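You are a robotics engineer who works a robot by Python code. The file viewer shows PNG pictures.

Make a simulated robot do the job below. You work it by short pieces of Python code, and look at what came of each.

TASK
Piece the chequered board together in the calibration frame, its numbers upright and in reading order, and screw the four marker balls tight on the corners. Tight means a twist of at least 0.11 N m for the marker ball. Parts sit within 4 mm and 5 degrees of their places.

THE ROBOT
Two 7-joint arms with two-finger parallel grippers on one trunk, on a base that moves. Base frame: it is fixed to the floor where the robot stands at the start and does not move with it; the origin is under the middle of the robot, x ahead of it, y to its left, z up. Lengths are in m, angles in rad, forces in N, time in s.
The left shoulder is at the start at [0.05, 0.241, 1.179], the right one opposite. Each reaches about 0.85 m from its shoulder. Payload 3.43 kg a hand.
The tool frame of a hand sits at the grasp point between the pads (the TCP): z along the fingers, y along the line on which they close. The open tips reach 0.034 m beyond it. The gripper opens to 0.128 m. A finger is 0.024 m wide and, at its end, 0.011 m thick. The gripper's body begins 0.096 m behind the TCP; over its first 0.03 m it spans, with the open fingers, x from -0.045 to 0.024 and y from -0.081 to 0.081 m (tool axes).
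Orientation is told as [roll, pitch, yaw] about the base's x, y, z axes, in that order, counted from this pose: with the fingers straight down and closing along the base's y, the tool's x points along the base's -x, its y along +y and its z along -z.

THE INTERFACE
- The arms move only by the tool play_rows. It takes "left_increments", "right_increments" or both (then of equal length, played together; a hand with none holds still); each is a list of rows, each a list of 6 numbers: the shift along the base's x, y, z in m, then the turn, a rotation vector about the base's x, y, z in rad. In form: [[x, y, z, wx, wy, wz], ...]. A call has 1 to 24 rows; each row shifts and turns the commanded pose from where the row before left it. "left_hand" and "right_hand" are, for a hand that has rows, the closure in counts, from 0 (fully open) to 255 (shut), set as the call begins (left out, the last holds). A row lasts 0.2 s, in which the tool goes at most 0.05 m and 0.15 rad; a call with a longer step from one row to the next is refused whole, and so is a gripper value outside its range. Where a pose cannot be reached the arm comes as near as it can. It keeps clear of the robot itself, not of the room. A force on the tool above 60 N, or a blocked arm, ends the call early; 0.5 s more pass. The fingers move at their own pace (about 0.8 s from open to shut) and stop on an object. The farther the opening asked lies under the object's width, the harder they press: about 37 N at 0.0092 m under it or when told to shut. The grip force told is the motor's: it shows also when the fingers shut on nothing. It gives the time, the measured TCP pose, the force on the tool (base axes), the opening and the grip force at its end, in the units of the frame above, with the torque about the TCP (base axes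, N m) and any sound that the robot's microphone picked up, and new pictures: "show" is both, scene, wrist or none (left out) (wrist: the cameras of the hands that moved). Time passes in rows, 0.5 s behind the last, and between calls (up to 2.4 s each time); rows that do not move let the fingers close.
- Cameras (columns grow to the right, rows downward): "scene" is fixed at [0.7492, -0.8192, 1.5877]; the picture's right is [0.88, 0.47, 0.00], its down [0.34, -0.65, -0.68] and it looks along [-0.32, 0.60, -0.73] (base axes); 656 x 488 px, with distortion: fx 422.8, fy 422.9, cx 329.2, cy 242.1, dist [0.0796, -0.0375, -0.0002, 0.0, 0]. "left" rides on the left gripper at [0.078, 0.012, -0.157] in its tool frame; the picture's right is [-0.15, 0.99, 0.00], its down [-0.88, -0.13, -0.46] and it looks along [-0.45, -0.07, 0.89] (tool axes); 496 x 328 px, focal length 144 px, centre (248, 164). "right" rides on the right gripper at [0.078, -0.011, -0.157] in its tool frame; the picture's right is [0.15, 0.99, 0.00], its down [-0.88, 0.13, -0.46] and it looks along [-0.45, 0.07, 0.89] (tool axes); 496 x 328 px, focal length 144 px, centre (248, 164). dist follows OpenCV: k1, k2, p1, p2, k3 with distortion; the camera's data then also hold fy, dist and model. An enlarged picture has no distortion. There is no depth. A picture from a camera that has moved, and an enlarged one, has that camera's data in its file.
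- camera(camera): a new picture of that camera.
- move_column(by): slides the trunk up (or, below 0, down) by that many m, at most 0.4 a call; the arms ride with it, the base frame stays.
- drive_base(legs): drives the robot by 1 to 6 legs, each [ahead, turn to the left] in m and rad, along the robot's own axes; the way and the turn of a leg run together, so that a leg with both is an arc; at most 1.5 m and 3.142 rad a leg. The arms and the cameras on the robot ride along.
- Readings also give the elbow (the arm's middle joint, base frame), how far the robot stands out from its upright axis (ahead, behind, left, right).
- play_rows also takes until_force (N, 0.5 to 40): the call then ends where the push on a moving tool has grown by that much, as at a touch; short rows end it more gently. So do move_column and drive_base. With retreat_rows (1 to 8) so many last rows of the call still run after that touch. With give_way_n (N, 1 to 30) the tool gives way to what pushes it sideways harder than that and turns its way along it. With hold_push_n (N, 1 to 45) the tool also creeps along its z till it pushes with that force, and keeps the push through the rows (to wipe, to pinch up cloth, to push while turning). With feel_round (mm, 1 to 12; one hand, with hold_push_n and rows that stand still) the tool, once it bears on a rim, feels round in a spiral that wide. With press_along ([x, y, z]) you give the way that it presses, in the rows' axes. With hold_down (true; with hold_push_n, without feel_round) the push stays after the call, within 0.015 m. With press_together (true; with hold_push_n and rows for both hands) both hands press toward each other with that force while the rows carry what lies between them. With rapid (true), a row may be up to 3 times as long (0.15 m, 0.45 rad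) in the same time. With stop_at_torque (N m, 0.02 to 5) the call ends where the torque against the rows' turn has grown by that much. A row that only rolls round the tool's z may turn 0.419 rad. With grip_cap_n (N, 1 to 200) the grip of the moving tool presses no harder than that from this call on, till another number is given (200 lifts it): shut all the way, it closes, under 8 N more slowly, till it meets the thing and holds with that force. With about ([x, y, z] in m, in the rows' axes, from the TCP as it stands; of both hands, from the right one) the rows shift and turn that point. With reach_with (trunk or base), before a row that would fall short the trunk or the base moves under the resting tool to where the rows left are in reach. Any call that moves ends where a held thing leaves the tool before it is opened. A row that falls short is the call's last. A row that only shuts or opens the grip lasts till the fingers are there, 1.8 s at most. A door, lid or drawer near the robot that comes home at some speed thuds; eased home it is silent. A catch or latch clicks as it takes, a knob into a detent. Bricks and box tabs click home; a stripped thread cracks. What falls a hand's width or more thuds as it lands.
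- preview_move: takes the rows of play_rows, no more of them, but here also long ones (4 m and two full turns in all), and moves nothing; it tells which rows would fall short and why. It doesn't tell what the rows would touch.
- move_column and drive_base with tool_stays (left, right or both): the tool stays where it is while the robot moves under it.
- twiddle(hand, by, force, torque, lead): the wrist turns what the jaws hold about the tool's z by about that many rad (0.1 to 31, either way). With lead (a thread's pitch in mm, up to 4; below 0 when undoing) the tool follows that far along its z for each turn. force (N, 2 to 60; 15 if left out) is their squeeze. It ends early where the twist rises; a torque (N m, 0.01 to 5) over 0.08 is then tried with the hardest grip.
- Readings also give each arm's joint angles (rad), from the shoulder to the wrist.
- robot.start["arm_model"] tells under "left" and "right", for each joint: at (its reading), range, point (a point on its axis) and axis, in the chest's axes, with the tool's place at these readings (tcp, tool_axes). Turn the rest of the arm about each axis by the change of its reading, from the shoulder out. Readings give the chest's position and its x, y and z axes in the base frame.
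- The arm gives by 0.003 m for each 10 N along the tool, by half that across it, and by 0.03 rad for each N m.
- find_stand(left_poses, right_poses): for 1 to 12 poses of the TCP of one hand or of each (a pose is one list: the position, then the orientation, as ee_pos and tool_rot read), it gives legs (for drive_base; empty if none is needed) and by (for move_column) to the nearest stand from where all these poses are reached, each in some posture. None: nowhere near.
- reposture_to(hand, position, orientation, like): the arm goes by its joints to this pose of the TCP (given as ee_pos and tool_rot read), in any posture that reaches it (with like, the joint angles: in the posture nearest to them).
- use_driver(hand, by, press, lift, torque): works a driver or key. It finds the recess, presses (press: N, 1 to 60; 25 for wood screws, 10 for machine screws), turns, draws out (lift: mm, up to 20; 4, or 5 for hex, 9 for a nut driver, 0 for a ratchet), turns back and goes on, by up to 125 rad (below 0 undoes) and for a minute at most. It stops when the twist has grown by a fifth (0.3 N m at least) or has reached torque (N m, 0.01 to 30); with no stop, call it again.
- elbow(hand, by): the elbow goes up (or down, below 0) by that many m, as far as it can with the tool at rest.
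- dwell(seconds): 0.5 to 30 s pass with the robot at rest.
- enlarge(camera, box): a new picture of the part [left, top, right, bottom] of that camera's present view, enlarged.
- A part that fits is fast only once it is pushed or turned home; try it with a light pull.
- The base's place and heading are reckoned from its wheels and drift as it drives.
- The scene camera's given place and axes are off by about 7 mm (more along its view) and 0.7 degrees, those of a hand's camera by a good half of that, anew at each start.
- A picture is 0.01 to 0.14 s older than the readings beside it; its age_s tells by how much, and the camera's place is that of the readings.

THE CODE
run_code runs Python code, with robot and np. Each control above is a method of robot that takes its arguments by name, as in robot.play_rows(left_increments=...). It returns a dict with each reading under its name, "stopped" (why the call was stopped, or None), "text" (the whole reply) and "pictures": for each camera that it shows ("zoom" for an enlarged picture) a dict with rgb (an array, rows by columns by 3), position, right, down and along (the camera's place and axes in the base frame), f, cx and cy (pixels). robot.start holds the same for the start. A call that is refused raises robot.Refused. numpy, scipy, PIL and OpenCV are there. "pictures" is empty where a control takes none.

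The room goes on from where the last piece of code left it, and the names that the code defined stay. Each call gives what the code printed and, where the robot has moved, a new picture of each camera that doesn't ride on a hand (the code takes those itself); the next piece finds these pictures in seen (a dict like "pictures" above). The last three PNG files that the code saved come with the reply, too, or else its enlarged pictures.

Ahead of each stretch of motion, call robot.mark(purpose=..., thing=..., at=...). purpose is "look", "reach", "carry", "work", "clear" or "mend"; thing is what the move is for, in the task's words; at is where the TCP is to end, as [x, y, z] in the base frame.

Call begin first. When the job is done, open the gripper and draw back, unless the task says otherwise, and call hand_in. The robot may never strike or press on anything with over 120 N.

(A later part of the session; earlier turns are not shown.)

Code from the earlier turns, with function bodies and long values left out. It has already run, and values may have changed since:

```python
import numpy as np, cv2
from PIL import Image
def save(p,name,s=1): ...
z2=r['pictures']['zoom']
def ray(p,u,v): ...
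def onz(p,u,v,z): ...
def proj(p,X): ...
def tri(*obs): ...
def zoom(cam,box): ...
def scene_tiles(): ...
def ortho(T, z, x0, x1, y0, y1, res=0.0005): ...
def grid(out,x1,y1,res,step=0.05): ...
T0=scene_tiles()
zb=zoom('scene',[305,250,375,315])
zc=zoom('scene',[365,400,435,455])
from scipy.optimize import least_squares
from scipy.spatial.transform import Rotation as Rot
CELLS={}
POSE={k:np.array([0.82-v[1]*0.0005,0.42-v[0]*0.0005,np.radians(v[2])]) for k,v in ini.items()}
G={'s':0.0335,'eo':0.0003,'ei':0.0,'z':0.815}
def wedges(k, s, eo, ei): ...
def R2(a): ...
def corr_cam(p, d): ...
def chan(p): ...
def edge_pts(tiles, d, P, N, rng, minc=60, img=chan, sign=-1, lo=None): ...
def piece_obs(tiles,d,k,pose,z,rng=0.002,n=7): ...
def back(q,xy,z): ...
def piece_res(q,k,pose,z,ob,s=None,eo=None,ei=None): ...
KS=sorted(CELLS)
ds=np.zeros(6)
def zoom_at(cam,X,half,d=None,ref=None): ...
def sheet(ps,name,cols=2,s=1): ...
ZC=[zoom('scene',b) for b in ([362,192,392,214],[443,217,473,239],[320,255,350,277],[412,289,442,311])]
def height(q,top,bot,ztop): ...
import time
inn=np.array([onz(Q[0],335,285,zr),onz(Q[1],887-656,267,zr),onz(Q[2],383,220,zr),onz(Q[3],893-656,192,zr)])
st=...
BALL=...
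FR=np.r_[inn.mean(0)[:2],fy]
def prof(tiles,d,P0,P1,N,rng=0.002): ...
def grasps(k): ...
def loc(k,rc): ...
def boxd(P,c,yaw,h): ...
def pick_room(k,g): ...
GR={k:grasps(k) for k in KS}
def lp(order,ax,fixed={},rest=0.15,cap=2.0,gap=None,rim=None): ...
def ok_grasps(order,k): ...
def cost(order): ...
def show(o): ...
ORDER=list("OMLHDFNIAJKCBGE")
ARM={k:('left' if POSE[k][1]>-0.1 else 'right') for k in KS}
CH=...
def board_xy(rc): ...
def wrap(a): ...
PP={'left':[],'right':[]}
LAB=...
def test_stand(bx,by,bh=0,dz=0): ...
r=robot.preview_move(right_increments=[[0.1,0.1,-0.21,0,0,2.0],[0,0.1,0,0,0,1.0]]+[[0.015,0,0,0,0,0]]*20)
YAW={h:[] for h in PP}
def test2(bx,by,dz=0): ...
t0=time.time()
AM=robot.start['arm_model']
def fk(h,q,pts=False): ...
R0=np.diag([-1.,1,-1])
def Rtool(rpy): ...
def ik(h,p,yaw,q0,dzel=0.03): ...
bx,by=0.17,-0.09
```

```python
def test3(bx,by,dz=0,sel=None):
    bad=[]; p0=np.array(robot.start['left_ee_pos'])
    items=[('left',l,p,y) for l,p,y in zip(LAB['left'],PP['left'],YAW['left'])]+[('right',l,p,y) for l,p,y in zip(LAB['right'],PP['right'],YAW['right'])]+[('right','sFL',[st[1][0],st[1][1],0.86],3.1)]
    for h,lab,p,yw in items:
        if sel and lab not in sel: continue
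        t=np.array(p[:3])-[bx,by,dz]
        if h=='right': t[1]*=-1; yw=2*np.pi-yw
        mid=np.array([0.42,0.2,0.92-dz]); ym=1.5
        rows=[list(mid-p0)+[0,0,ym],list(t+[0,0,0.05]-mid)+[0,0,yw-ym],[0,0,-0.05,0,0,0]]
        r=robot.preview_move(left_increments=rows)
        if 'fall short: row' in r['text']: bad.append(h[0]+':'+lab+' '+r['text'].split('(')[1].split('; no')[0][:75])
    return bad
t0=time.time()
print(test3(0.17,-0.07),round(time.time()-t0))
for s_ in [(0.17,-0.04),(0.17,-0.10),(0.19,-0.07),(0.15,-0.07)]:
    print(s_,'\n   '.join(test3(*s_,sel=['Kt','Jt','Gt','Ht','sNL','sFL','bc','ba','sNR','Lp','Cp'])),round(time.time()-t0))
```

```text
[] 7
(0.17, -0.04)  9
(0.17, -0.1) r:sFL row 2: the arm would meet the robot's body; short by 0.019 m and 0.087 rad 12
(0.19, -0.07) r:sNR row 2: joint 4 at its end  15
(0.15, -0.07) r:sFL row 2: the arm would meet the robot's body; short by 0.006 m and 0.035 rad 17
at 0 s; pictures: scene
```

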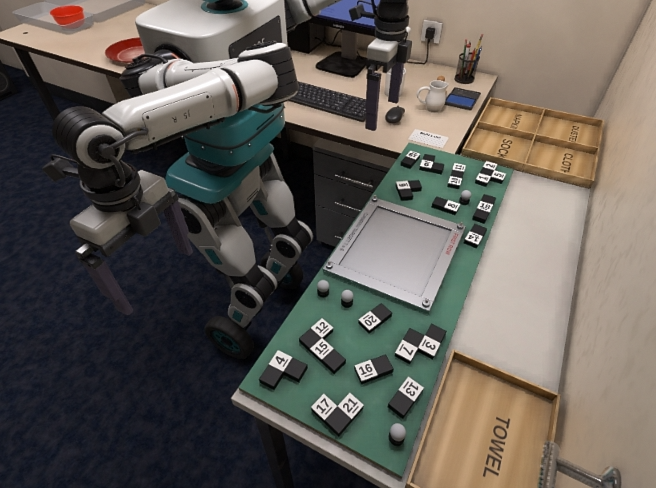

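```python
def tiles_for(cam,P,d=None,ref=None,w=82):
    # enlarged tiles (6x) that cover the 3D points P
    p=ref if ref is not None else robot.camera(camera=cam)['pictures'][cam]
    q=corr_cam(p,d) if d is not None else p
    P=np.array(P); ok=(P-q['position'])@q['along']>0.02
    uv=proj(q,P[ok]); H,W=p['rgb'].shape[:2]; hh=int(round(w*H/W))
    uv=uv[(uv[:,0]>2)&(uv[:,0]<W-3)&(uv[:,1]>2)&(uv[:,1]<(H-3 if cam=='scene' else 215))]; T=[]
    mg=6
    while len(uv):
        u0=uv[:,0].min(); sel=uv[uv[:,0]<u0+w-2*mg]; v0=sel[:,1].min(); sel=sel[sel[:,1]<v0+hh-2*mg]
        c=(sel.min(0)+sel.max(0))/2
        l=int(np.clip(round(c[0]-w/2),0,W-w)); t=int(np.clip(round(c[1]-hh/2),0,H-hh))
        T.append(zoom(cam,[l,t,l+w,t+hh]))
        inb=(uv[:,0]>=sel[:,0].min())&(uv[:,0]<=sel[:,0].max())&(uv[:,1]>=sel[:,1].min())&(uv[:,1]<=sel[:,1].max())
        inb|=(uv[:,0]>l+mg)&(uv[:,0]<l+w-mg)&(uv[:,1]>t+mg)&(uv[:,1]<t+hh-mg)
        uv=uv[~inb]
    return T,p
def wpts(k,pose,z):
    return [np.r_[pose[:2]+R2(pose[2])@(c+np.array([-n[1],n[0]])*a*G['s']),z] for c,n,o in wedges(k,G['s'],0,0) for a in (-.45,0,.45)]
TL0,_=tiles_for('left',sum([wpts(k,POSE[k],0.815) for k in KS],[])+[list(v) for v in st])
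TR0,_=tiles_for('right',sum([wpts(k,POSE[k],0.815) for k in KS],[])+[list(v) for v in st])
print(len(TL0),len(TR0))
def overlay(tiles,d,z,box,name,res=0.001,poses=None):
    x0,x1,y0,y1=box
    im=ortho([corr_cam(t,d) for t in tiles],z,x0,x1,y0,y1,res)
    for k,ps in (poses or POSE).items():
        for rc in CELLS[k]:
            c=ps[:2]+(loc(k,rc)+np.array([[1,1],[1,-1],[-1,-1],[-1,1]])*G['s']/2)@R2(ps[2]).T
            cv2.polylines(im,[np.round(np.c_[(y1-c[:,1])/res,(x1-c[:,0])/res]*16).astype(np.int32)],True,(255,0,0),1,cv2.LINE_AA,4)
    Image.fromarray(grid(im,x1,y1,res)).save(name)
overlay(TL0,np.zeros(6),0.815,(0.40,0.78,-0.62,0.36),'z1.png')
overlay(TR0,np.zeros(6),0.815,(0.40,0.78,-0.62,0.36),'z2.png')
```

```text
10 3
at 0 s; pictures: z1.png, z2.png
```

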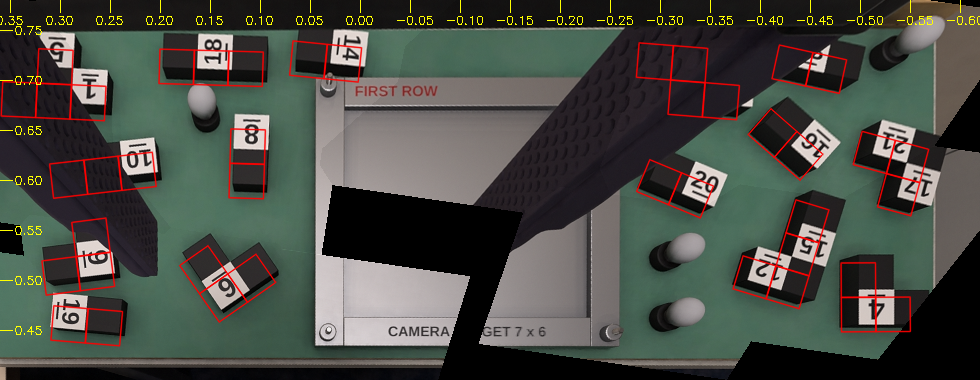

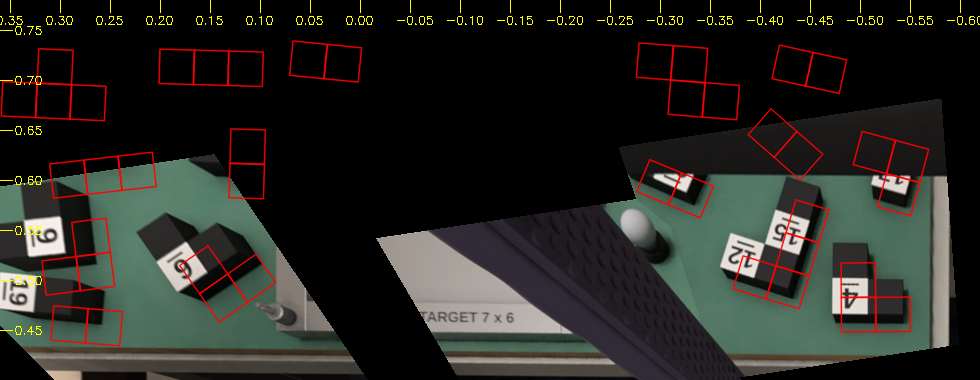

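```python
pl={('K',(4,6)):(212,53),('D',(2,0)):(251,132),('G',(2,4)):(139,160),('E',(1,3)):(226,287),('L',(5,1)):(69,313),('F',(2,2)):(96,259),('O',(5,3)):(704,186),('M',(4,2)):(815,151),('H',(3,1)):(770,274),('C',(0,6)):(877,307),('N',(5,5)):(887,143)}
pr={('F',(2,2)):(45,236),('E',(1,3)):(181,266),('H',(3,1)):(743,252),('H',(4,0)):(791,230),('C',(0,6)):(850,299)}
def norm_xy(q,X):
    D=np.atleast_2d(X)-q['position']; z=D@q['along']; return np.c_[D@q['right']/z,D@q['down']/z]
qs0=corr_cam(T0[0],ds)
def cellxy(k,rc): return POSE[k][:2]+R2(POSE[k][2])@loc(k,rc)
ptsS={(k,rc):norm_xy(qs0,np.r_[cellxy(k,rc),0.815]) for k,rc in list(pl)+list(pr)}
ptsL={a:norm_xy(corr_cam(TL0[0],np.zeros(6)),[0.78-b[1]*.001,0.36-b[0]*.001,0.815]) for a,b in pl.items()}
ptsR={a:norm_xy(corr_cam(TR0[0],np.zeros(6)),[0.78-b[1]*.001,0.36-b[0]*.001,0.815]) for a,b in pr.items()}
SS=np.r_[[np.radians(0.5)]*3,0.005,0.005,0.008]; SH=np.r_[[np.radians(0.3)]*3,0.003,0.003,0.004]
def f(x):
    a,b,c=corr_cam(T0[0],x[:6]),corr_cam(TL0[0],x[6:12]),corr_cam(TR0[0],x[12:18]); z=x[18]
    o=[(back(a,ptsS[k],z)-back(b,v,z))[0,:2]/0.001 for k,v in ptsL.items()]+[(back(a,ptsS[k],z)-back(c,v,z))[0,:2]/0.0015 for k,v in ptsR.items()]
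    return np.concatenate(o+[x[:6]/SS,x[6:12]/SH,x[12:18]/SH,(x[:2]-ds[:2])/0.002])
so=least_squares(f,np.r_[ds,np.zeros(12),0.815],x_scale=0.001); x=so.x
print(x.round(4),so.fun.round(1))
CAL={'scene':x[:6].copy(),'left':x[6:12].copy(),'right':x[12:18].copy()}; znew=x[18]
qs1=corr_cam(T0[0],CAL['scene'])
for k in KS:
    a=back(qs1,norm_xy(qs0,[np.r_[POSE[k][:2],0.815],np.r_[POSE[k][:2]+R2(POSE[k][2])@[0.0344,0],0.815]]),znew)
    POSE[k]=np.r_[a[0,:2],np.arctan2(*(a[1]-a[0])[1::-1])]
G['s']*=np.linalg.norm(a[1]-a[0])/0.0344; G['z']=znew; print(G)
overlay(TL0,CAL['left'],G['z'],(0.40,0.78,-0.62,0.36),'z1.png')
overlay(TR0,CAL['right'],G['z'],(0.40,0.78,-0.62,0.36),'z2.png')
```

```text
[ 1.270e-02 -5.000e-04  3.000e-03  1.600e-03 -8.700e-03 -2.200e-03
 -8.600e-03  1.000e-04 -4.500e-03 -1.100e-03 -9.000e-04  6.000e-04
  2.200e-03 -3.500e-03 -1.130e-02 -1.200e-03  2.000e-04  3.400e-03
  8.318e-01] [-0.2 -2.4 -1.6 -0.6  2.   0.7 -0.8 -0.5 -0.7  0.7 -0.8  0.9 -0.7 -0.1
  3.5  1.7  3.3  0.8 -2.2  1.7 -1.7 -3.1 -0.1  0.3 -0.3 -0.5 -1.4 -0.4
 -0.7  1.5  2.7 -1.1  1.5 -0.1  0.3  0.3 -1.7 -0.3 -1.6  0.  -0.9 -0.4
 -0.3  0.2  0.4 -0.7 -2.2 -0.4  0.1  0.9 -0.9  1.7]
{'s': np.float64(0.033956266139604396), 'eo': np.float64(0.0002259970950125112), 'ei': np.float64(0.00021554144136418666), 'z': np.float64(0.8318218110090915)}
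at 0 s; pictures: z1.png, z2.png
```

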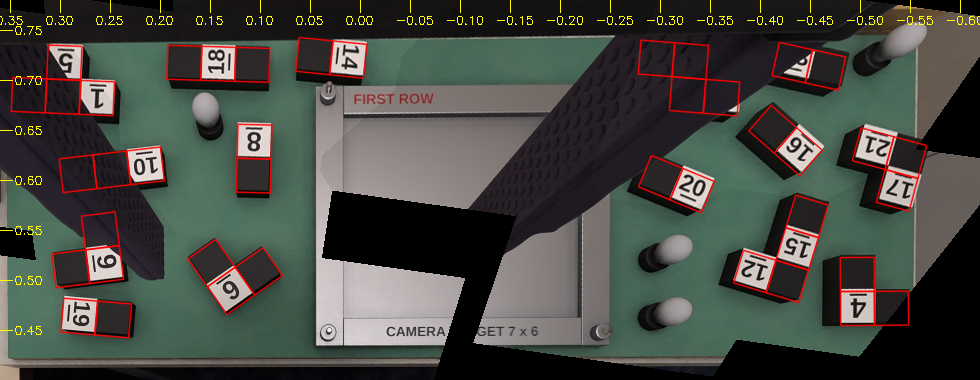

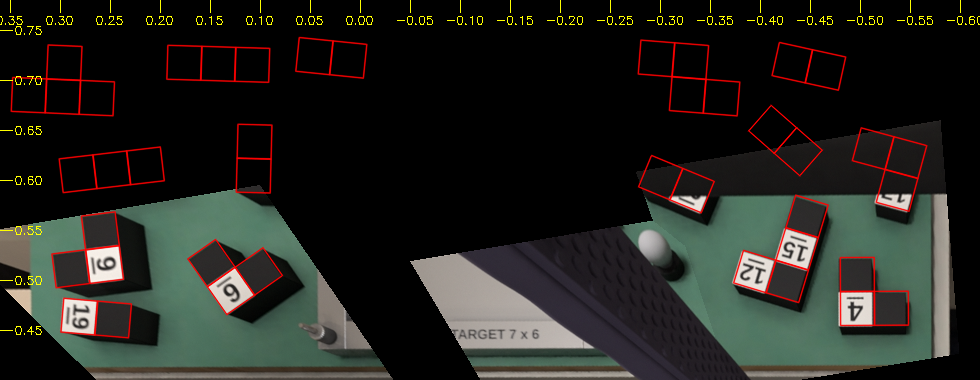

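```python
VIEWS=[]   # dict(cam,p,obs{state:ob},pre)
STATE={(k,0):POSE[k].copy() for k in KS}   # (piece,0)= on the mat; (piece,n>0)= in the frame
G['dz']=0.006; DRIFT=np.zeros(3)
def zof(key,g=None):
    g=g or G; return g['z']+(g['dz'] if key[1]>0 else 0)
def view_cam(v,cal=None,drift=None,e=None):
    q=corr_cam(v['p'],(cal or CAL)[v['cam']]); dr=DRIFT if drift is None else drift
    e=v.get('e') if e is None else e
    if e is not None:
        R=Rot.from_rotvec(e[:3]).as_matrix(); q['position']=q['position']+e[3:]
        for a in('right','down','along'): q[a]=R@q[a]
    if v['pre']:
        R=Rot.from_rotvec([0,0,dr[2]]).as_matrix(); q['position']=R@q['position']+[dr[0],dr[1],0]
        for a in('right','down','along'): q[a]=R@q[a]
    return q
def posed(v,tiles=None):
    q=view_cam(v); out=[]
    for t in (tiles or v['tiles']):
        chan(t); u=dict(t)
        for a in('position','right','down','along'): u[a]=q[a]
        out.append(u)
    return out
Z6=np.zeros(6)
def observe(v,keys,rng=0.0015):
    T=posed(v); v['obs']={}
    for key in keys:
        ob=piece_obs(T,Z6,key[0],STATE[key],zof(key),rng)
        if len(ob[0])>=6: v['obs'][key]=ob
def add_view(cam,tiles,keys,pre=False,rng=0.0015):
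    v=dict(cam=cam,p={a:tiles[0][a] for a in('position','right','down','along')},tiles=tiles,pre=pre,keys=keys,e=None if cam=='scene' else np.zeros(6))
    observe(v,keys,rng); VIEWS.append(v); return v
SE=np.r_[[0.0007]*3,[0.0003]*3]; PRI={}
def bundle(views=None,verbose=True,sd=np.array([1e-5,1e-5,1e-5])):
    global DRIFT
    from scipy.sparse import lil_matrix
    views=views or VIEWS; keys=sorted({k for v in views for k in v['obs']}); hv=[v for v in views if v['e'] is not None]
    ik_={k:26+3*i for i,k in enumerate(keys)}; ie={id(v):26+3*len(keys)+6*i for i,v in enumerate(hv)}; ic={'scene':0,'left':6,'right':12}
    x0=np.concatenate([CAL['scene'],CAL['left'],CAL['right'],DRIFT,[G['z'],G['s'],G['eo'],G['ei'],G['dz']]]+[STATE[k] for k in keys]+[v['e'] for v in hv])
    def blocks(x):
        cal={c:x[i:i+6] for c,i in ic.items()}; g={'z':x[21],'dz':x[25]}
        for v in views:
            j=ie.get(id(v)); q=view_cam(v,cal,x[18:21],None if j is None else x[j:j+6])
            for k,ob in v['obs'].items():
                dist=np.linalg.norm(np.r_[STATE[k][:2],G['z']]-v['p']['position']); sg=(0.00012 if v['cam']=='scene' else 0.0005*dist)
                r=piece_res(q,k[0],x[ik_[k]:ik_[k]+3],zof(k,g),ob,x[22],x[23],x[24])/sg
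                r=np.sign(r)*np.sqrt(np.log1p(r*r))
                yield r,list(range(ic[v['cam']],ic[v['cam']]+6))+list(range(18,26))+list(range(ik_[k],ik_[k]+3))+([] if j is None else list(range(j,j+6)))
            if j is not None: yield x[j:j+6]/SE,list(range(j,j+6))
        yield np.r_[x[:6]/SS,x[6:12]/SH,x[12:18]/SH,x[18:21]/sd,(x[25]-0.006)/0.001],list(range(26))
        if 'z' in PRI: yield np.array([(x[21]-PRI['z'][0])/PRI['z'][1]]),[21]
        for k in keys: yield (x[ik_[k]:ik_[k]+3]-STATE[k])/[0.05,0.05,0.5],list(range(ik_[k],ik_[k]+3))
    B=list(blocks(x0)); S=lil_matrix((sum(len(b[0]) for b in B),len(x0))); i=0
    for r,c in B: S[i:i+len(r),c]=1; i+=len(r)
    from scipy.optimize._numdiff import approx_derivative,group_columns
    grp=group_columns(S.tocsc()); F=lambda x:np.concatenate([b[0] for b in blocks(x)])
    so=least_squares(F,x0,jac=lambda x:approx_derivative(F,x,method='2-point',abs_step=1e-7,sparsity=(S,grp)).toarray(),x_scale=0.001,max_nfev=12)
    x=so.x; sig=np.sqrt(np.diag(np.linalg.inv(so.jac.T@so.jac)))
    for c,i in ic.items(): CAL[c]=x[i:i+6].copy()
    DRIFT=x[18:21].copy(); G['z'],G['s'],G['eo'],G['ei'],G['dz']=x[21:26]
    for k in keys: STATE[k]=x[ik_[k]:ik_[k]+3].copy()
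    for v in hv: v['e']=x[ie[id(v)]:ie[id(v)]+6].copy()
    for k in KS: POSE[k]=STATE[(k,0)]
    if verbose:
        print('rms',so.fun.std().round(2),'n',len(so.fun),{k:round(float(v),5) for k,v in G.items()},'sig z',sig[21].round(5),'drift',DRIFT.round(4))
        for c,i in ic.items(): print(' ',c,(CAL[c]*1000).round(1),'+-',(sig[i:i+6]*1000).round(1))
        for v in hv[-6:]: print('  e',v['cam'],(v['e']*1000).round(2),sum(len(o[0]) for o in v['obs'].values()))
K0=[(k,0) for k in KS]
for cam,T in (('scene',T0),('left',TL0),('right',TR0)): add_view(cam,T,K0,pre=True,rng=0.003)
t0=time.time(); bundle()
for v in VIEWS: observe(v,v['keys'])
bundle(); print(time.time()-t0)
```

```text
rms 0.51 n 1226 {'s': 0.03405, 'eo': 0.00021, 'ei': 0.0002, 'z': 0.82847, 'dz': 0.006} sig z 0.00323 drift [0. 0. 0.]
  scene [14.8  2.7 10.1  1.3 -6.2  0.2] +- [0.2 1.9 2.1 2.7 2.6 4.4]
  left [-0.5  3.9  2.8 -1.4  2.4  1.2] +- [0.8 1.5 2.6 2.7 2.2 2.6]
  right [ 5.7 -5.7 -5.8  0.5  0.4  4.2] +- [1.4 1.5 2.6 2.4 2.2 2.6]
  e left [ 0.08 -0.02 -0.01  0.02 -0.02  0.01] 366
  e right [-0.15  0.08  0.05  0.01  0.01 -0.02] 193
rms 0.46 n 1300 {'s': 0.03405, 'eo': 0.00021, 'ei': 0.0002, 'z': 0.82851, 'dz': 0.006} sig z 0.00323 drift [0. 0. 0.]
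  scene [15.1  2.6 10.3  1.6 -5.9  0.4] +- [0.2 1.9 2.1 2.7 2.6 4.4]
  left [ 0.5  4.2  3.1 -1.4  2.9  1. ] +- [0.8 1.5 2.6 2.7 2.2 2.6]
  right [ 5.  -5.6 -5.9  0.7  0.3  4.4] +- [1.4 1.5 2.6 2.4 2.2 2.6]
  e left [ 0.09 -0.   -0.01  0.02 -0.02  0.01] 440
  e right [-0.15  0.07  0.05  0.01  0.01 -0.02] 193
3.369339942932129
at 0 s; pictures: none, as the robot has not moved
```

```python
def scene_things():
    global FR,st,inn
    zm=G['z']-0.0146; zr=zm+0.013
    Q=posed(VIEWS[0],ZC); qb,qc,qd=posed(VIEWS[0],[zb,zc,z2])
    inn=np.array([onz(Q[0],335,285,zr),onz(Q[1],887-656,267,zr),onz(Q[2],383,220,zr),onz(Q[3],893-656,192,zr)])
    st=np.array([onz(Q[0],294,119,zr+0.0184),onz(Q[1],1038-656,155,zr+.0184),onz(Q[2],233,176,zr+.0184),onz(Q[3],986-656,240,zr+.0184)])
    BALL.update({'a':onz(qb,301.5/1.5,405/1.5,zm+.0266),'b':onz(qb,574/1.5,517/1.5,zm+.0266),'c':onz(qc,464/1.5,430/1.5,zm+.0266),'d':onz(qd,371,244,zm+.0266)})
    v=(st[1]+st[3]-st[0]-st[2]); w=(st[0]+st[1]-st[2]-st[3]); FR=np.r_[inn.mean(0)[:2],(np.arctan2(v[1],v[0])+np.arctan2(-w[0],w[1]))/2]
    print('FR',FR.round(4),'studs',st.round(4).tolist(),st.mean(0).round(4),[[np.linalg.norm(a[i]-a[j]).round(4) for i,j in [(0,1),(2,3),(0,2),(1,3)]] for a in (inn,st)],{k:v.round(4) for k,v in BALL.items()})
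scene_things()
bx,by=0.16,-0.055; a=2*np.arctan2(-by,bx); L=bx*a/np.sin(a)
robot.mark(purpose="reach",thing="pieces of the chequered board",at=[0.44,-0.597,1.063])
r=robot.drive_base(legs=[[L/2,-a],[L/2,a]]); print(r['text']); LAST=r
```

```text
FR [ 0.5652 -0.0999 -0.0034] studs [[0.447, 0.0358, 0.8453], [0.6842, 0.0348, 0.8453], [0.446, -0.2354, 0.8453], [0.6833, -0.236, 0.8453]] [ 0.5651 -0.1002  0.8453] [[np.float64(0.2053), np.float64(0.2054), np.float64(0.2384), np.float64(0.2391)], [np.float64(0.2372), np.float64(0.2373), np.float64(0.2712), np.float64(0.2709)]] {'a': array([ 0.4649, -0.3014,  0.8405]), 'b': array([ 0.5248, -0.3017,  0.8405]), 'c': array([ 0.7241, -0.52  ,  0.8405]), 'd': array([0.6651, 0.1531, 0.8405])}
time_s: 4.2
left_ee_pos: [0.5957, 0.0123, 1.0992]
left_tool_rot: [0.001, 0.001, 0.005]
left_ft_force: [-0.7, 0.9, 0.5]
left_wrist_torque: [0.02, 0.01, -0.01]
left_finger_gap: 0.1279
left_finger_force: 0.1
left_joint angles: [1.972, 0.393, -1.592, 1.613, -1.194, 1.686, -1.902]
left_elbow: [0.4777, 0.2847, 1.2936]
right_ee_pos: [0.4437, -0.5969, 1.0636]
right_tool_rot: [-0.001, 0.0, 0.004]
right_ft_force: [-0.1, 0.5, 0.1]
right_wrist_torque: [-0.03, -0.02, -0.01]
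right_finger_gap: 0.1281
right_finger_force: 0.1
right_joint angles: [1.873, -0.035, 1.422, 1.848, 1.237, 1.634, 1.295]
right_elbow: [0.5082, -0.3056, 1.2775]
trunk travel left (down, up): [-0.35, 0.051]
robot x, y, heading: [0.1675, -0.0554, 0.003]
stands out: [0.481, 0.28, 0.399, 0.624]
chest position: [0.1608, -0.0551, 1.1788]
chest axes: [[1.0, 0.0028, -0.0002], [-0.0028, 1.0, -0.0002], [0.0002, 0.0002, 1.0]]
at 4 s; pictures: scene
```

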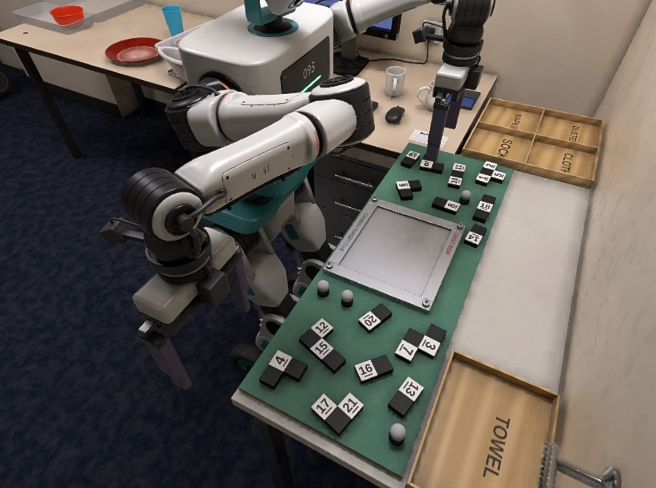

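```python
print({a:b for a,b in seen['scene'].items() if a in('position','right')})
def allpts(keys): return sum([wpts(k[0],STATE[k],zof(k)) for k in keys],[])
TL1,pl1=tiles_for('left',allpts(K0)+[list(v) for v in st],CAL['left'])
TR1,pr1=tiles_for('right',allpts(K0)+[list(v) for v in st],CAL['right'])
print(len(TL1),len(TR1),pl1['position'],pl1['right'],pl1['along'])
overlay(TL1,CAL['left'],G['z'],(0.40,0.78,-0.62,0.36),'z1.png')
overlay(TR1,CAL['right'],G['z'],(0.40,0.78,-0.62,0.36),'z2.png')
```

```text
{'position': array([ 0.7492, -0.8192,  1.5877]), 'right': array([0.8849, 0.4658, 0.    ])}
11 6 [0.5194 0.023  1.2555] [ 1.402e-01  9.901e-01 -4.000e-04] [ 0.4498 -0.064  -0.8908]
at 4 s; pictures: z1.png, z2.png
```

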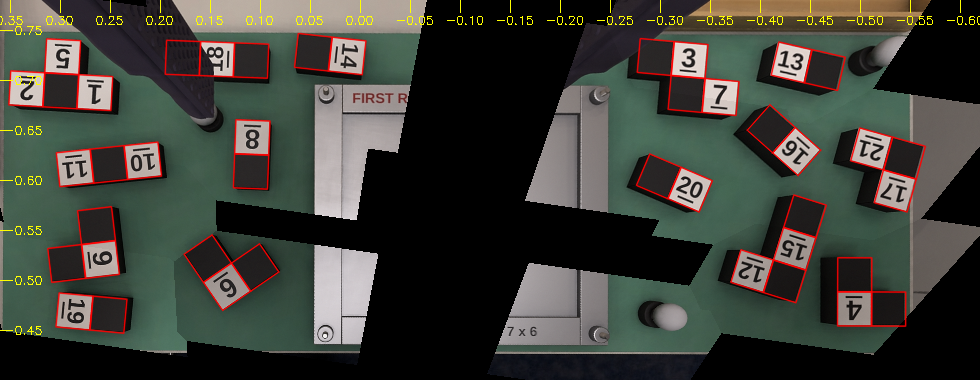

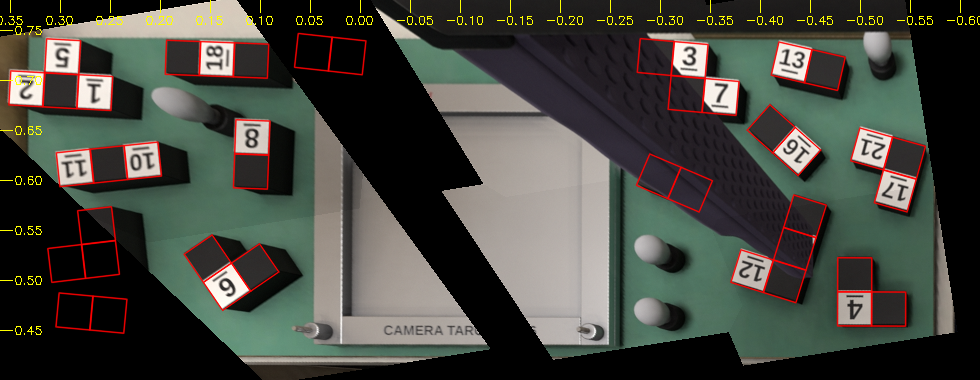

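```python
SD=np.array([0.003,0.003,0.005])
add_view('left',TL1,K0,rng=0.003); add_view('right',TR1,K0,rng=0.003); bundle(sd=SD)
for v in VIEWS: observe(v,v['keys'])
bundle(sd=SD); scene_things()
def tool(r,h): return np.array(r[h+'_ee_pos']),Rtool(r[h+'_tool_rot'])
def tip_pts(r,h,gap=None):
    p,R=tool(r,h); g=r[h+'_finger_gap'] if gap is None else gap
    return np.array([p+R@np.array([sx*0.012,sy*g/2,0.034]) for sy in(-1,1) for sx in(-1,1)])
def tip_zoom(r,h,ref):
    P=tip_pts(r,h); Z=[]; ims=[]
    for j in (0,2):
        z=zoom_at(h,P[j:j+2].mean(0),20,CAL[h],ref); Z.append(z); im=np.clip(np.asarray(z['rgb'])*1.6,0,255).astype(np.uint8).copy()
        for u,v in proj(corr_cam(z,CAL[h]),P[j:j+2]): cv2.drawMarker(im,(int(round(u)),int(round(v))),(255,0,0),cv2.MARKER_CROSS,7,1)
        ims.append(im)
    return Z,ims
ZTL,a=tip_zoom(LAST,'left',pl1); ZTR,b=tip_zoom(LAST,'right',pr1); sheet(a+b,'z1.png'); R_drive=LAST; print(ZTL[0]['f'])
```

```text
rms 0.49 n 2330 {'s': 0.03384, 'eo': 0.00018, 'ei': 0.00017, 'z': 0.83137, 'dz': 0.006} sig z 0.00315 drift [ 0.0025 -0.0009  0.0003]
  scene [15.5  3.5 11.   1.7 -7.1  5. ] +- [0.1 1.9 2.  2.7 2.6 4.3]
  left [-0.8  3.6  3.7 -2.8  4.5  1.7] +- [0.5 1.4 2.5 2.7 2.2 2.6]
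  right [ 4.  -5.4 -5.   2.8  2.1  6.1] +- [0.6 1.4 2.5 2.4 2.2 2.5]
  e left [ 0.66  1.15 -0.12  0.08  0.03  0.01] 440
  e right [-0.06 -0.01  0.26 -0.04 -0.09  0.2 ] 193
  e left [-0.57 -1.18  0.1  -0.04 -0.07  0.  ] 578
  e right [-0.07  0.05 -0.22  0.07  0.13 -0.21] 440
rms 0.49 n 2333 {'s': 0.03383, 'eo': 0.00018, 'ei': 0.00017, 'z': 0.83139, 'dz': 0.006} sig z 0.00315 drift [ 0.0025 -0.0009  0.0003]
  scene [15.5  3.6 11.   1.7 -7.1  4.9] +- [0.1 1.9 2.  2.7 2.6 4.3]
  left [-0.8  3.5  3.8 -2.8  4.6  1.7] +- [0.5 1.4 2.5 2.7 2.2 2.6]
  right [ 4.  -5.4 -5.   2.8  2.2  6.2] +- [0.6 1.4 2.5 2.4 2.2 2.5]
  e left [ 0.68  1.21 -0.12  0.09  0.03  0.03] 440
  e right [-0.06 -0.01  0.28 -0.05 -0.09  0.2 ] 193
  e left [-0.59 -1.24  0.09 -0.05 -0.07 -0.01] 578
  e right [-0.07  0.06 -0.24  0.08  0.12 -0.22] 443
FR [ 0.568  -0.1013 -0.0041] studs [[0.4507, 0.0335, 0.8482], [0.6863, 0.0323, 0.8482], [0.4495, -0.236, 0.8482], [0.6852, -0.2368, 0.8482]] [ 0.5679 -0.1018  0.8482] [[np.float64(0.2039), np.float64(0.204), np.float64(0.2369), np.float64(0.2376)], [np.float64(0.2356), np.float64(0.2357), np.float64(0.2695), np.float64(0.2691)]] {'a': array([ 0.4682, -0.3016,  0.8434]), 'b': array([ 0.5277, -0.3019,  0.8434]), 'c': array([ 0.7255, -0.5189,  0.8434]), 'd': array([0.6674, 0.1499, 0.8434])}
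1783.5
at 4 s; pictures: z1.png
```

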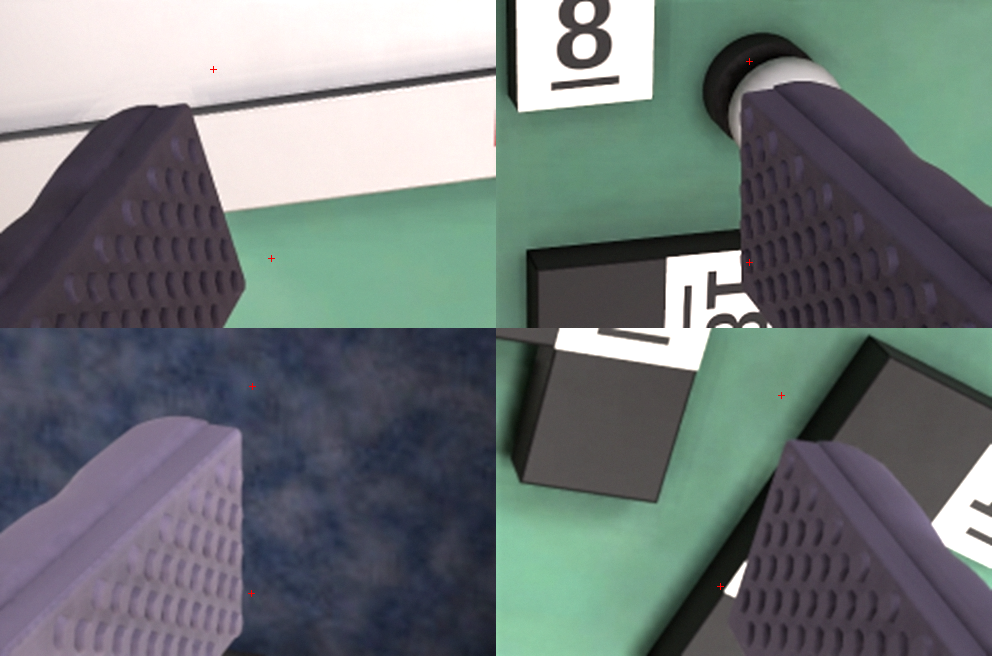

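```python
MOUNT={}
def upd_mount(h,r,p):
    t,R=tool(r,h); C=np.array([p['right'],p['down'],p['along']],float).T
    MOUNT.setdefault(h,[]).append(np.c_[R.T@C,R.T@(np.array(p['position'])-t)])
def mount(h):
    M=np.mean(MOUNT[h],0); return dict(position=M[:,3],right=M[:,0],down=M[:,1],along=M[:,2])
for h,p in (('left',pl1),('right',pr1)):
    upd_mount(h,robot.start,robot.start['pictures'][h]); upd_mount(h,R_drive,p); print(mount(h))
TIPS=[]
def add_tip(h,z,uv,sx,sy,gap): TIPS.append((h,np.array([(uv[0]-z['cx'])/z['f'],(uv[1]-z['cy'])/z['f']]),sx,sy,gap))
for h,Z,pts in (('left',ZTL,[(191,104),(246,286),(244,93),(246,287)]),('right',ZTR,[(241,101),(243,302),(290,113),(233,295)])):
    for i,uv in enumerate(pts): add_tip(h,Z[i//2],uv,1 if i%2==0 else -1,-1 if i<2 else 1,0.128)
TP=np.array([0.012,0.0,0.034])
def tip_res(cal,tp):
    o=[]
    for h,xy,sx,sy,gap in TIPS:
        q=corr_cam(mount(h),cal[h]); o.append((norm_xy(q,[sx*tp[0],sy*(gap/2+tp[1]),tp[2]])[0]-xy)*0.21)
    return np.concatenate(o)
import inspect
SE=np.r_[[0.0012]*3,[0.0003]*3]
def bundle(views=None,verbose=True,sd=SD,nfev=12):
    global DRIFT,TP
    from scipy.sparse import lil_matrix
    from scipy.optimize._numdiff import approx_derivative,group_columns
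    views=views or VIEWS; keys=sorted({k for v in views for k in v['obs']}); hv=[v for v in views if v['e'] is not None]; n0=29
    ik_={k:n0+3*i for i,k in enumerate(keys)}; ie={id(v):n0+3*len(keys)+6*i for i,v in enumerate(hv)}; ic={'scene':0,'left':6,'right':12}
    x0=np.concatenate([CAL['scene'],CAL['left'],CAL['right'],DRIFT,[G['z'],G['s'],G['eo'],G['ei'],G['dz']],TP]+[STATE[k] for k in keys]+[v['e'] for v in hv])
    def blocks(x):
        cal={c:x[i:i+6] for c,i in ic.items()}; g={'z':x[21],'dz':x[25]}
        for v in views:
            j=ie.get(id(v)); q=view_cam(v,cal,x[18:21],None if j is None else x[j:j+6])
            for k,ob in v['obs'].items():
                dist=np.linalg.norm(np.r_[STATE[k][:2],G['z']]-v['p']['position']); sg=(0.00012 if v['cam']=='scene' else 0.0005*dist)
                r=piece_res(q,k[0],x[ik_[k]:ik_[k]+3],zof(k,g),ob,x[22],x[23],x[24])/sg
                r=np.sign(r)*np.sqrt(np.log1p(r*r))
                yield r,list(range(ic[v['cam']],ic[v['cam']]+6))+list(range(18,26))+list(range(ik_[k],ik_[k]+3))+([] if j is None else list(range(j,j+6)))
            if j is not None: yield x[j:j+6]/SE,list(range(j,j+6))
        yield np.r_[x[:6]/SS,x[6:12]/SH,x[12:18]/SH,x[18:21]/sd,(x[25]-0.006)/0.001,(x[26:29]-[0.012,0,0.034])/[0.001,0.0005,0.0002],tip_res(cal,x[26:29])/0.00025],list(range(n0))
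        if 'z' in PRI: yield np.array([(x[21]-PRI['z'][0])/PRI['z'][1]]),[21]
        for k in keys: yield (x[ik_[k]:ik_[k]+3]-STATE[k])/[0.05,0.05,0.5],list(range(ik_[k],ik_[k]+3))
    B=list(blocks(x0)); S=lil_matrix((sum(len(b[0]) for b in B),len(x0))); i=0
    for r,c in B: S[i:i+len(r),c]=1; i+=len(r)
    grp=group_columns(S.tocsc()); F=lambda x:np.concatenate([b[0] for b in blocks(x)])
    so=least_squares(F,x0,jac=lambda x:approx_derivative(F,x,method='2-point',abs_step=1e-7,sparsity=(S,grp)).toarray(),x_scale=0.001,max_nfev=nfev)
    x=so.x; sig=np.sqrt(np.diag(np.linalg.inv(so.jac.T@so.jac)))
    for c,i in ic.items(): CAL[c]=x[i:i+6].copy()
    DRIFT=x[18:21].copy(); G['z'],G['s'],G['eo'],G['ei'],G['dz']=x[21:26]; TP=x[26:29].copy()
    for k in keys: STATE[k]=x[ik_[k]:ik_[k]+3].copy()
    for v in hv: v['e']=x[ie[id(v)]:ie[id(v)]+6].copy()
    for k in KS: POSE[k]=STATE[(k,0)]
    if verbose:
        print('rms',so.fun.std().round(2),'n',len(so.fun),{k:round(float(v),5) for k,v in G.items()},'sig z',sig[21].round(5),'drift',DRIFT.round(4),'TP',TP.round(4))
        for c,i in ic.items(): print(' ',c,(CAL[c]*1000).round(1),'+-',(sig[i:i+6]*1000).round(1))
        for v in hv[-5:]: print('  e',v['cam'],(v['e']*1000).round(2),sum(len(o[0]) for o in v['obs'].values()))
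bundle(); print((tip_res(CAL,TP)*1000).round(2)); scene_things()
```

```text
{'position': array([ 0.07671742,  0.01070739, -0.15654481]), 'right': array([-0.1449187 ,  0.98947084,  0.00129446]), 'down': array([-0.88081968, -0.12841696, -0.45581491]), 'along': array([-0.45085415, -0.06719539,  0.89006759])}
{'position': array([ 0.07658732, -0.01239958, -0.15739381]), 'right': array([1.45983057e-01, 9.89243708e-01, 7.55403088e-04]), 'down': array([-0.8805462 ,  0.13023125, -0.45576533]), 'along': array([-0.45099855,  0.0658934 ,  0.89006708])}
rms 0.49 n 2352 {'s': 0.03401, 'eo': 0.00018, 'ei': 0.00017, 'z': 0.8258, 'dz': 0.006} sig z 0.00121 drift [ 0.0019 -0.0005  0.0001] TP [0.0116 0.0003 0.034 ]
  scene [15.5  3.8 11.3  0.5 -4.8  5.2] +- [0.1 0.6 0.6 0.8 1.  1.1]
  left [-0.7  3.3  4.3 -0.4  1.   3.7] +- [0.9 0.9 0.9 0.2 0.3 1.3]
  right [ 4.1 -5.6 -4.6  2.9 -2.2  8. ] +- [0.9 0.9 0.9 0.2 0.3 1.3]
  e left [0.69 1.29 0.09 0.07 0.04 0.1 ] 440
  e right [-0.09 -0.03  0.24 -0.03 -0.08  0.18] 193
  e left [-0.65 -1.51  0.03 -0.05 -0.07 -0.03] 578
  e right [-0.1   0.02 -0.53  0.09  0.12 -0.25] 443
[-0.11 -0.04  0.2  -0.09  0.08  0.07 -0.15  0.02  0.07  0.16 -0.15 -0.03
  0.15 -0.17 -0.08 -0.  ]
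FR [ 0.5663 -0.0993 -0.0048] studs [[0.4484, 0.0364, 0.8426], [0.6853, 0.0351, 0.8426], [0.4471, -0.2345, 0.8426], [0.684, -0.2354, 0.8426]] [ 0.5662 -0.0996  0.8426] [[np.float64(0.205), np.float64(0.2051), np.float64(0.2381), np.float64(0.2388)], [np.float64(0.2368), np.float64(0.2369), np.float64(0.2709), np.float64(0.2705)]] {'a': array([ 0.4658, -0.3004,  0.8378]), 'b': array([ 0.5256, -0.3007,  0.8378]), 'c': array([ 0.7243, -0.519 ,  0.8378]), 'd': array([0.6664, 0.1533, 0.8378])}
at 4 s; pictures: none, as the robot has not moved
```

```python
for h in MOUNT:
    for M in MOUNT[h]: print(h,M[:,3].round(4),M[:,0].round(4),M[:,2].round(4))
for i in range(2):
    r=robot.camera(camera='left'); print({k:v for k,v in r.items() if k not in('pictures','text')}, r['pictures']['left']['position'],r['pictures']['left']['along'])
print(R_drive['left_ee_pos'],R_drive['left_tool_rot'])
```

```text
left [ 0.077   0.0102 -0.1569] [-0.1447  0.9896  0.0013] [-0.4513 -0.0673  0.8899]
left [ 0.0764  0.0112 -0.1562] [-0.1451  0.9894  0.0012] [-0.4504 -0.0671  0.8903]
right [ 0.0769 -0.0123 -0.1569] [0.1456 0.9893 0.0011] [-0.4518  0.0655  0.8897]
right [ 0.0762 -0.0125 -0.1579] [1.463e-01 9.892e-01 4.000e-04] [-0.4502  0.0663  0.8904]
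{'stopped': None, 'taken': ''} [0.5194 0.023  1.2555] [ 0.4498 -0.064  -0.8908]
{'stopped': None, 'taken': ''} [0.5194 0.023  1.2555] [ 0.4498 -0.064  -0.8908]
[0.5957, 0.0123, 1.0992] [0.001, 0.001, 0.005]
at 4 s; pictures: none, as the robot has not moved
```

```python
CMD={h:np.r_[LAST[h+'_ee_pos'],LAST[h+'_tool_rot'][2]] for h in('left','right')}
LOG=[]
def cnt(gap): return int(np.clip(round(255*(1-gap/0.128)),0,255))
def rows_of(h,W):
    W=np.vstack([CMD[h],W]); D=np.diff(W,axis=0)
    return [[float(d[0]),float(d[1]),float(d[2]),0.,0.,float(d[3])] for d in D]
def say(r,h):
    print(h,'t',r['time_s'],'pos',r[h+'_ee_pos'],'rot',r[h+'_tool_rot'],'err mm',((np.array(r[h+'_ee_pos'])-CMD[h][:3])*1000).round(1),'yaw',round(float(wrap(r[h+'_tool_rot'][2]-CMD[h][3])),4),'F',r[h+'_ft_force'],'T',r[h+'_wrist_torque'],'gap',r[h+'_finger_gap'],r[h+'_finger_force'],'stop',r['stopped'])
def play(paths,hands={},tilt={},**kw):
    global LAST
    n=max(len(W) for W in paths.values()); a={}
    for h,W in paths.items():
        W=np.array(W,float); W=np.vstack([W]+[W[-1:]]*(n-len(W))); rows=rows_of(h,W)
        if h in tilt:
            for row in rows[:len(paths[h])]: row[3]+=float(tilt[h][0])/len(paths[h]); row[4]+=float(tilt[h][1])/len(paths[h])
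        a[h+'_increments']=rows
        if h in hands: a[h+'_hand']=hands[h]
    r=robot.play_rows(**a,**kw); LAST=r; LOG.append((r,{h:np.array(W[-1]) for h,W in paths.items()}))
    for h,W in paths.items(): CMD[h]=np.array(W[-1],float); say(r,h)
    known=('time_s','left_','right_','trunk travel','robot x','stands out','chest ')
    ex=[l for l in r['text'].split('\n') if not l.startswith(known)]
    if ex: print('  >>',ex)
    return r
def check(paths):
    n=max(len(W) for W in paths.values())
    r=robot.preview_move(**{h+'_increments':rows_of(h,np.vstack([np.array(W)]+[np.array(W)[-1:]]*(n-len(W)))) for h,W in paths.items()})
    ok='fall short: row' not in r['text']
    if not ok: print('PREVIEW',r['text'])
    return ok
def resample(C,v=0.04,w=0.147,nmax=24,n=None):
    # C: dense curve (N x 4); equal-time samples with eased ends
    D=np.diff(C,axis=0); L=np.r_[0,np.cumsum(np.maximum(np.linalg.norm(D[:,:3],axis=1)/v,np.abs(D[:,3])/w)+1e-9)]
    if n is None: n=min(nmax,int(np.ceil(L[-1]+1.6)))
    sp=np.ones(n); slack=n-L[-1]
    if n>=4 and slack>=1.6: sp[0]=0.5; sp[-1]=0.3; sp[-2]=0.7
    elif n>=3 and slack>=0.6: sp[-1]=0.45
    s=np.cumsum(sp)/sp.sum()*L[-1]
    return np.array([np.interp(s,L,C[:,i]) for i in range(4)]).T
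def arc(A,B,zA=None,zB=None,**kw):
    # cubic Bezier: leaves A upward toward zA, comes down on B from zB
    A=np.array(A,float); B=np.array(B,float); P1=A.copy(); P2=B.copy()
    if zA is not None: P1[2]=zA
    if zB is not None: P2[2]=zB
    t=np.linspace(0,1,200)[:,None]; C=(1-t)**3*A+3*(1-t)**2*t*P1+3*(1-t)*t**2*P2+t**3*B
    return resample(C,**kw)
def grasp_pose(k,pose,psi_rel=None):
    g=GR[k][CH[k][0]]; xy=pose[:2]+R2(pose[2])@loc(k,g['ctr']); a=np.radians(CH[k][1])+pose[2]
    lo=np.radians(-20 if ARM[k]=='left' else 45); return xy,(a-lo)%(2*np.pi)+lo
def width(k): return GR[k][CH[k][0]]['n']*0.034-0.0007
xy,ps=grasp_pose('O',POSE['O']); ch=np.array(LAST['chest position']); q0=np.array(LAST['right_joint angles'])
q1,e=ik('right',np.r_[xy,0.98]-ch,ps,np.array([1.7,0.6,-1.6,1.5,-1.2,1.5,0]),0.05); print(q0,q1.round(2),e)
for t in np.linspace(0,1,9):
    x,R,P=fk('right',q0+t*(q1-q0),True); print(round(t,2),'elbow',(P[3]+ch).round(2),'wrist',(P[5]+ch).round(2),'tcp',(x+ch).round(2),R[:,2].round(2))
```

```text
[ 1.873 -0.035  1.422  1.848  1.237  1.634  1.295] [ 1.85  0.96 -1.81  1.89 -1.42  1.52  1.32] 5.9316156443576096e-08
0.0 elbow [ 0.51 -0.31  1.27] wrist [ 0.44 -0.6   1.3 ] tcp [ 0.44 -0.6   1.06] [ 0. -0. -1.]
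0.12 elbow [ 0.5  -0.34  1.28] wrist [ 0.37 -0.58  1.4 ] tcp [ 0.29 -0.63  1.18] [-0.34 -0.17 -0.92]
0.25 elbow [ 0.49 -0.37  1.28] wrist [ 0.33 -0.52  1.48] tcp [ 0.18 -0.55  1.3 ] [-0.64 -0.11 -0.76]
0.38 elbow [ 0.48 -0.4   1.28] wrist [ 0.32 -0.44  1.53] tcp [ 0.13 -0.4   1.39] [-0.79  0.14 -0.6 ]
0.5 elbow [ 0.47 -0.43  1.28] wrist [ 0.35 -0.35  1.54] tcp [ 0.19 -0.24  1.42] [-0.71  0.45 -0.54]
0.62 elbow [ 0.46 -0.46  1.27] wrist [ 0.42 -0.28  1.51] tcp [ 0.31 -0.13  1.37] [-0.47  0.64 -0.61]
0.75 elbow [ 0.44 -0.48  1.26] wrist [ 0.5  -0.25  1.44] tcp [ 0.45 -0.11  1.26] [-0.19  0.61 -0.77]
0.88 elbow [ 0.42 -0.51  1.24] wrist [ 0.57 -0.26  1.34] tcp [ 0.56 -0.18  1.12] [-0.01  0.36 -0.93]
1.0 elbow [ 0.4  -0.54  1.23] wrist [ 0.6  -0.31  1.22] tcp [ 0.6  -0.31  0.98] [ 0.  0. -1.]
at 4 s; pictures: none, as the robot has not moved
```

```python
xy,ps=grasp_pose('L',POSE['L']); B=np.r_[xy,0.93,ps]
W=arc(CMD['left'],B,zA=1.05,zB=0.98)
print(len(W),B)
if check({'left':W}):
    robot.mark(purpose="reach",thing="board piece 19",at=B[:3].round(4).tolist())
    r=play({'left':W},{'left':cnt(width('L')+0.011)})
```

```text
11 [ 0.46913205  0.26943906  0.93       -0.09405179]
left t 6.8 pos [0.4695, 0.2682, 0.9296] rot [-0.005, -0.002, -0.094] err mm [ 0.4 -1.2 -0.4] yaw 0.0001 F [0.5, 0.2, 0.7] T [0.03, 0.0, -0.01] gap 0.0784 0.2 stop None
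  >> ["left joints allow a turn about the tool's z of: [0.524, -5.236]"]
at 7 s; pictures: scene
```

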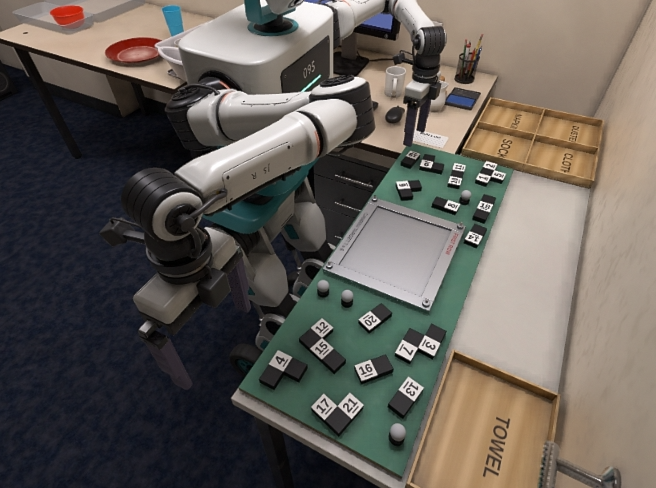

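```python
def snap(h,keys,extra=[],rng=0.002,maxd=0.42):
    p=robot.camera(camera=h)['pictures'][h]; upd_mount(h,LAST,p)
    keys=[k for k in keys if np.linalg.norm(np.r_[STATE[k][:2],G['z']]-p['position'])<maxd]
    T,_=tiles_for(h,allpts(keys)+list(extra),CAL[h],p); v=add_view(h,T,keys,rng=rng); v['ref']=p; v['r']=LAST; return v
v=snap('left',K0,[list(s) for s in st]); print(len(v['tiles']),MOUNT['left'][-1][:,3].round(4),LAST['left_joint angles'],LAST['left_elbow'])
ZTL,a=tip_zoom(LAST,'left',v['ref']); gapL=LAST['left_finger_gap']; sheet(a,'z1.png'); save(v['ref'],'z2.png',2)
xy,ps=grasp_pose('O',POSE['O'])
robot.mark(purpose="reach",thing="board piece 20",at=[float(xy[0]),float(xy[1]),0.98])
try:
    r=robot.reposture_to(hand='right',position=[float(xy[0]),float(xy[1]),0.98],orientation=[0,0,float(wrap(ps))],like=q1.round(3).tolist()); LAST=r; CMD['right']=np.r_[xy,0.98,ps]; print(r['text'])
except robot.Refused as e: print('refused',e)
```

```text
7 [ 0.0766  0.0124 -0.156 ] [1.717, 1.449, -1.782, 2.347, -1.602, 1.506, -2.342] [0.2676, 0.4903, 1.1871]
refused it found no way there; nothing moved
at 7 s; pictures: scene, z1.png, z2.png
```

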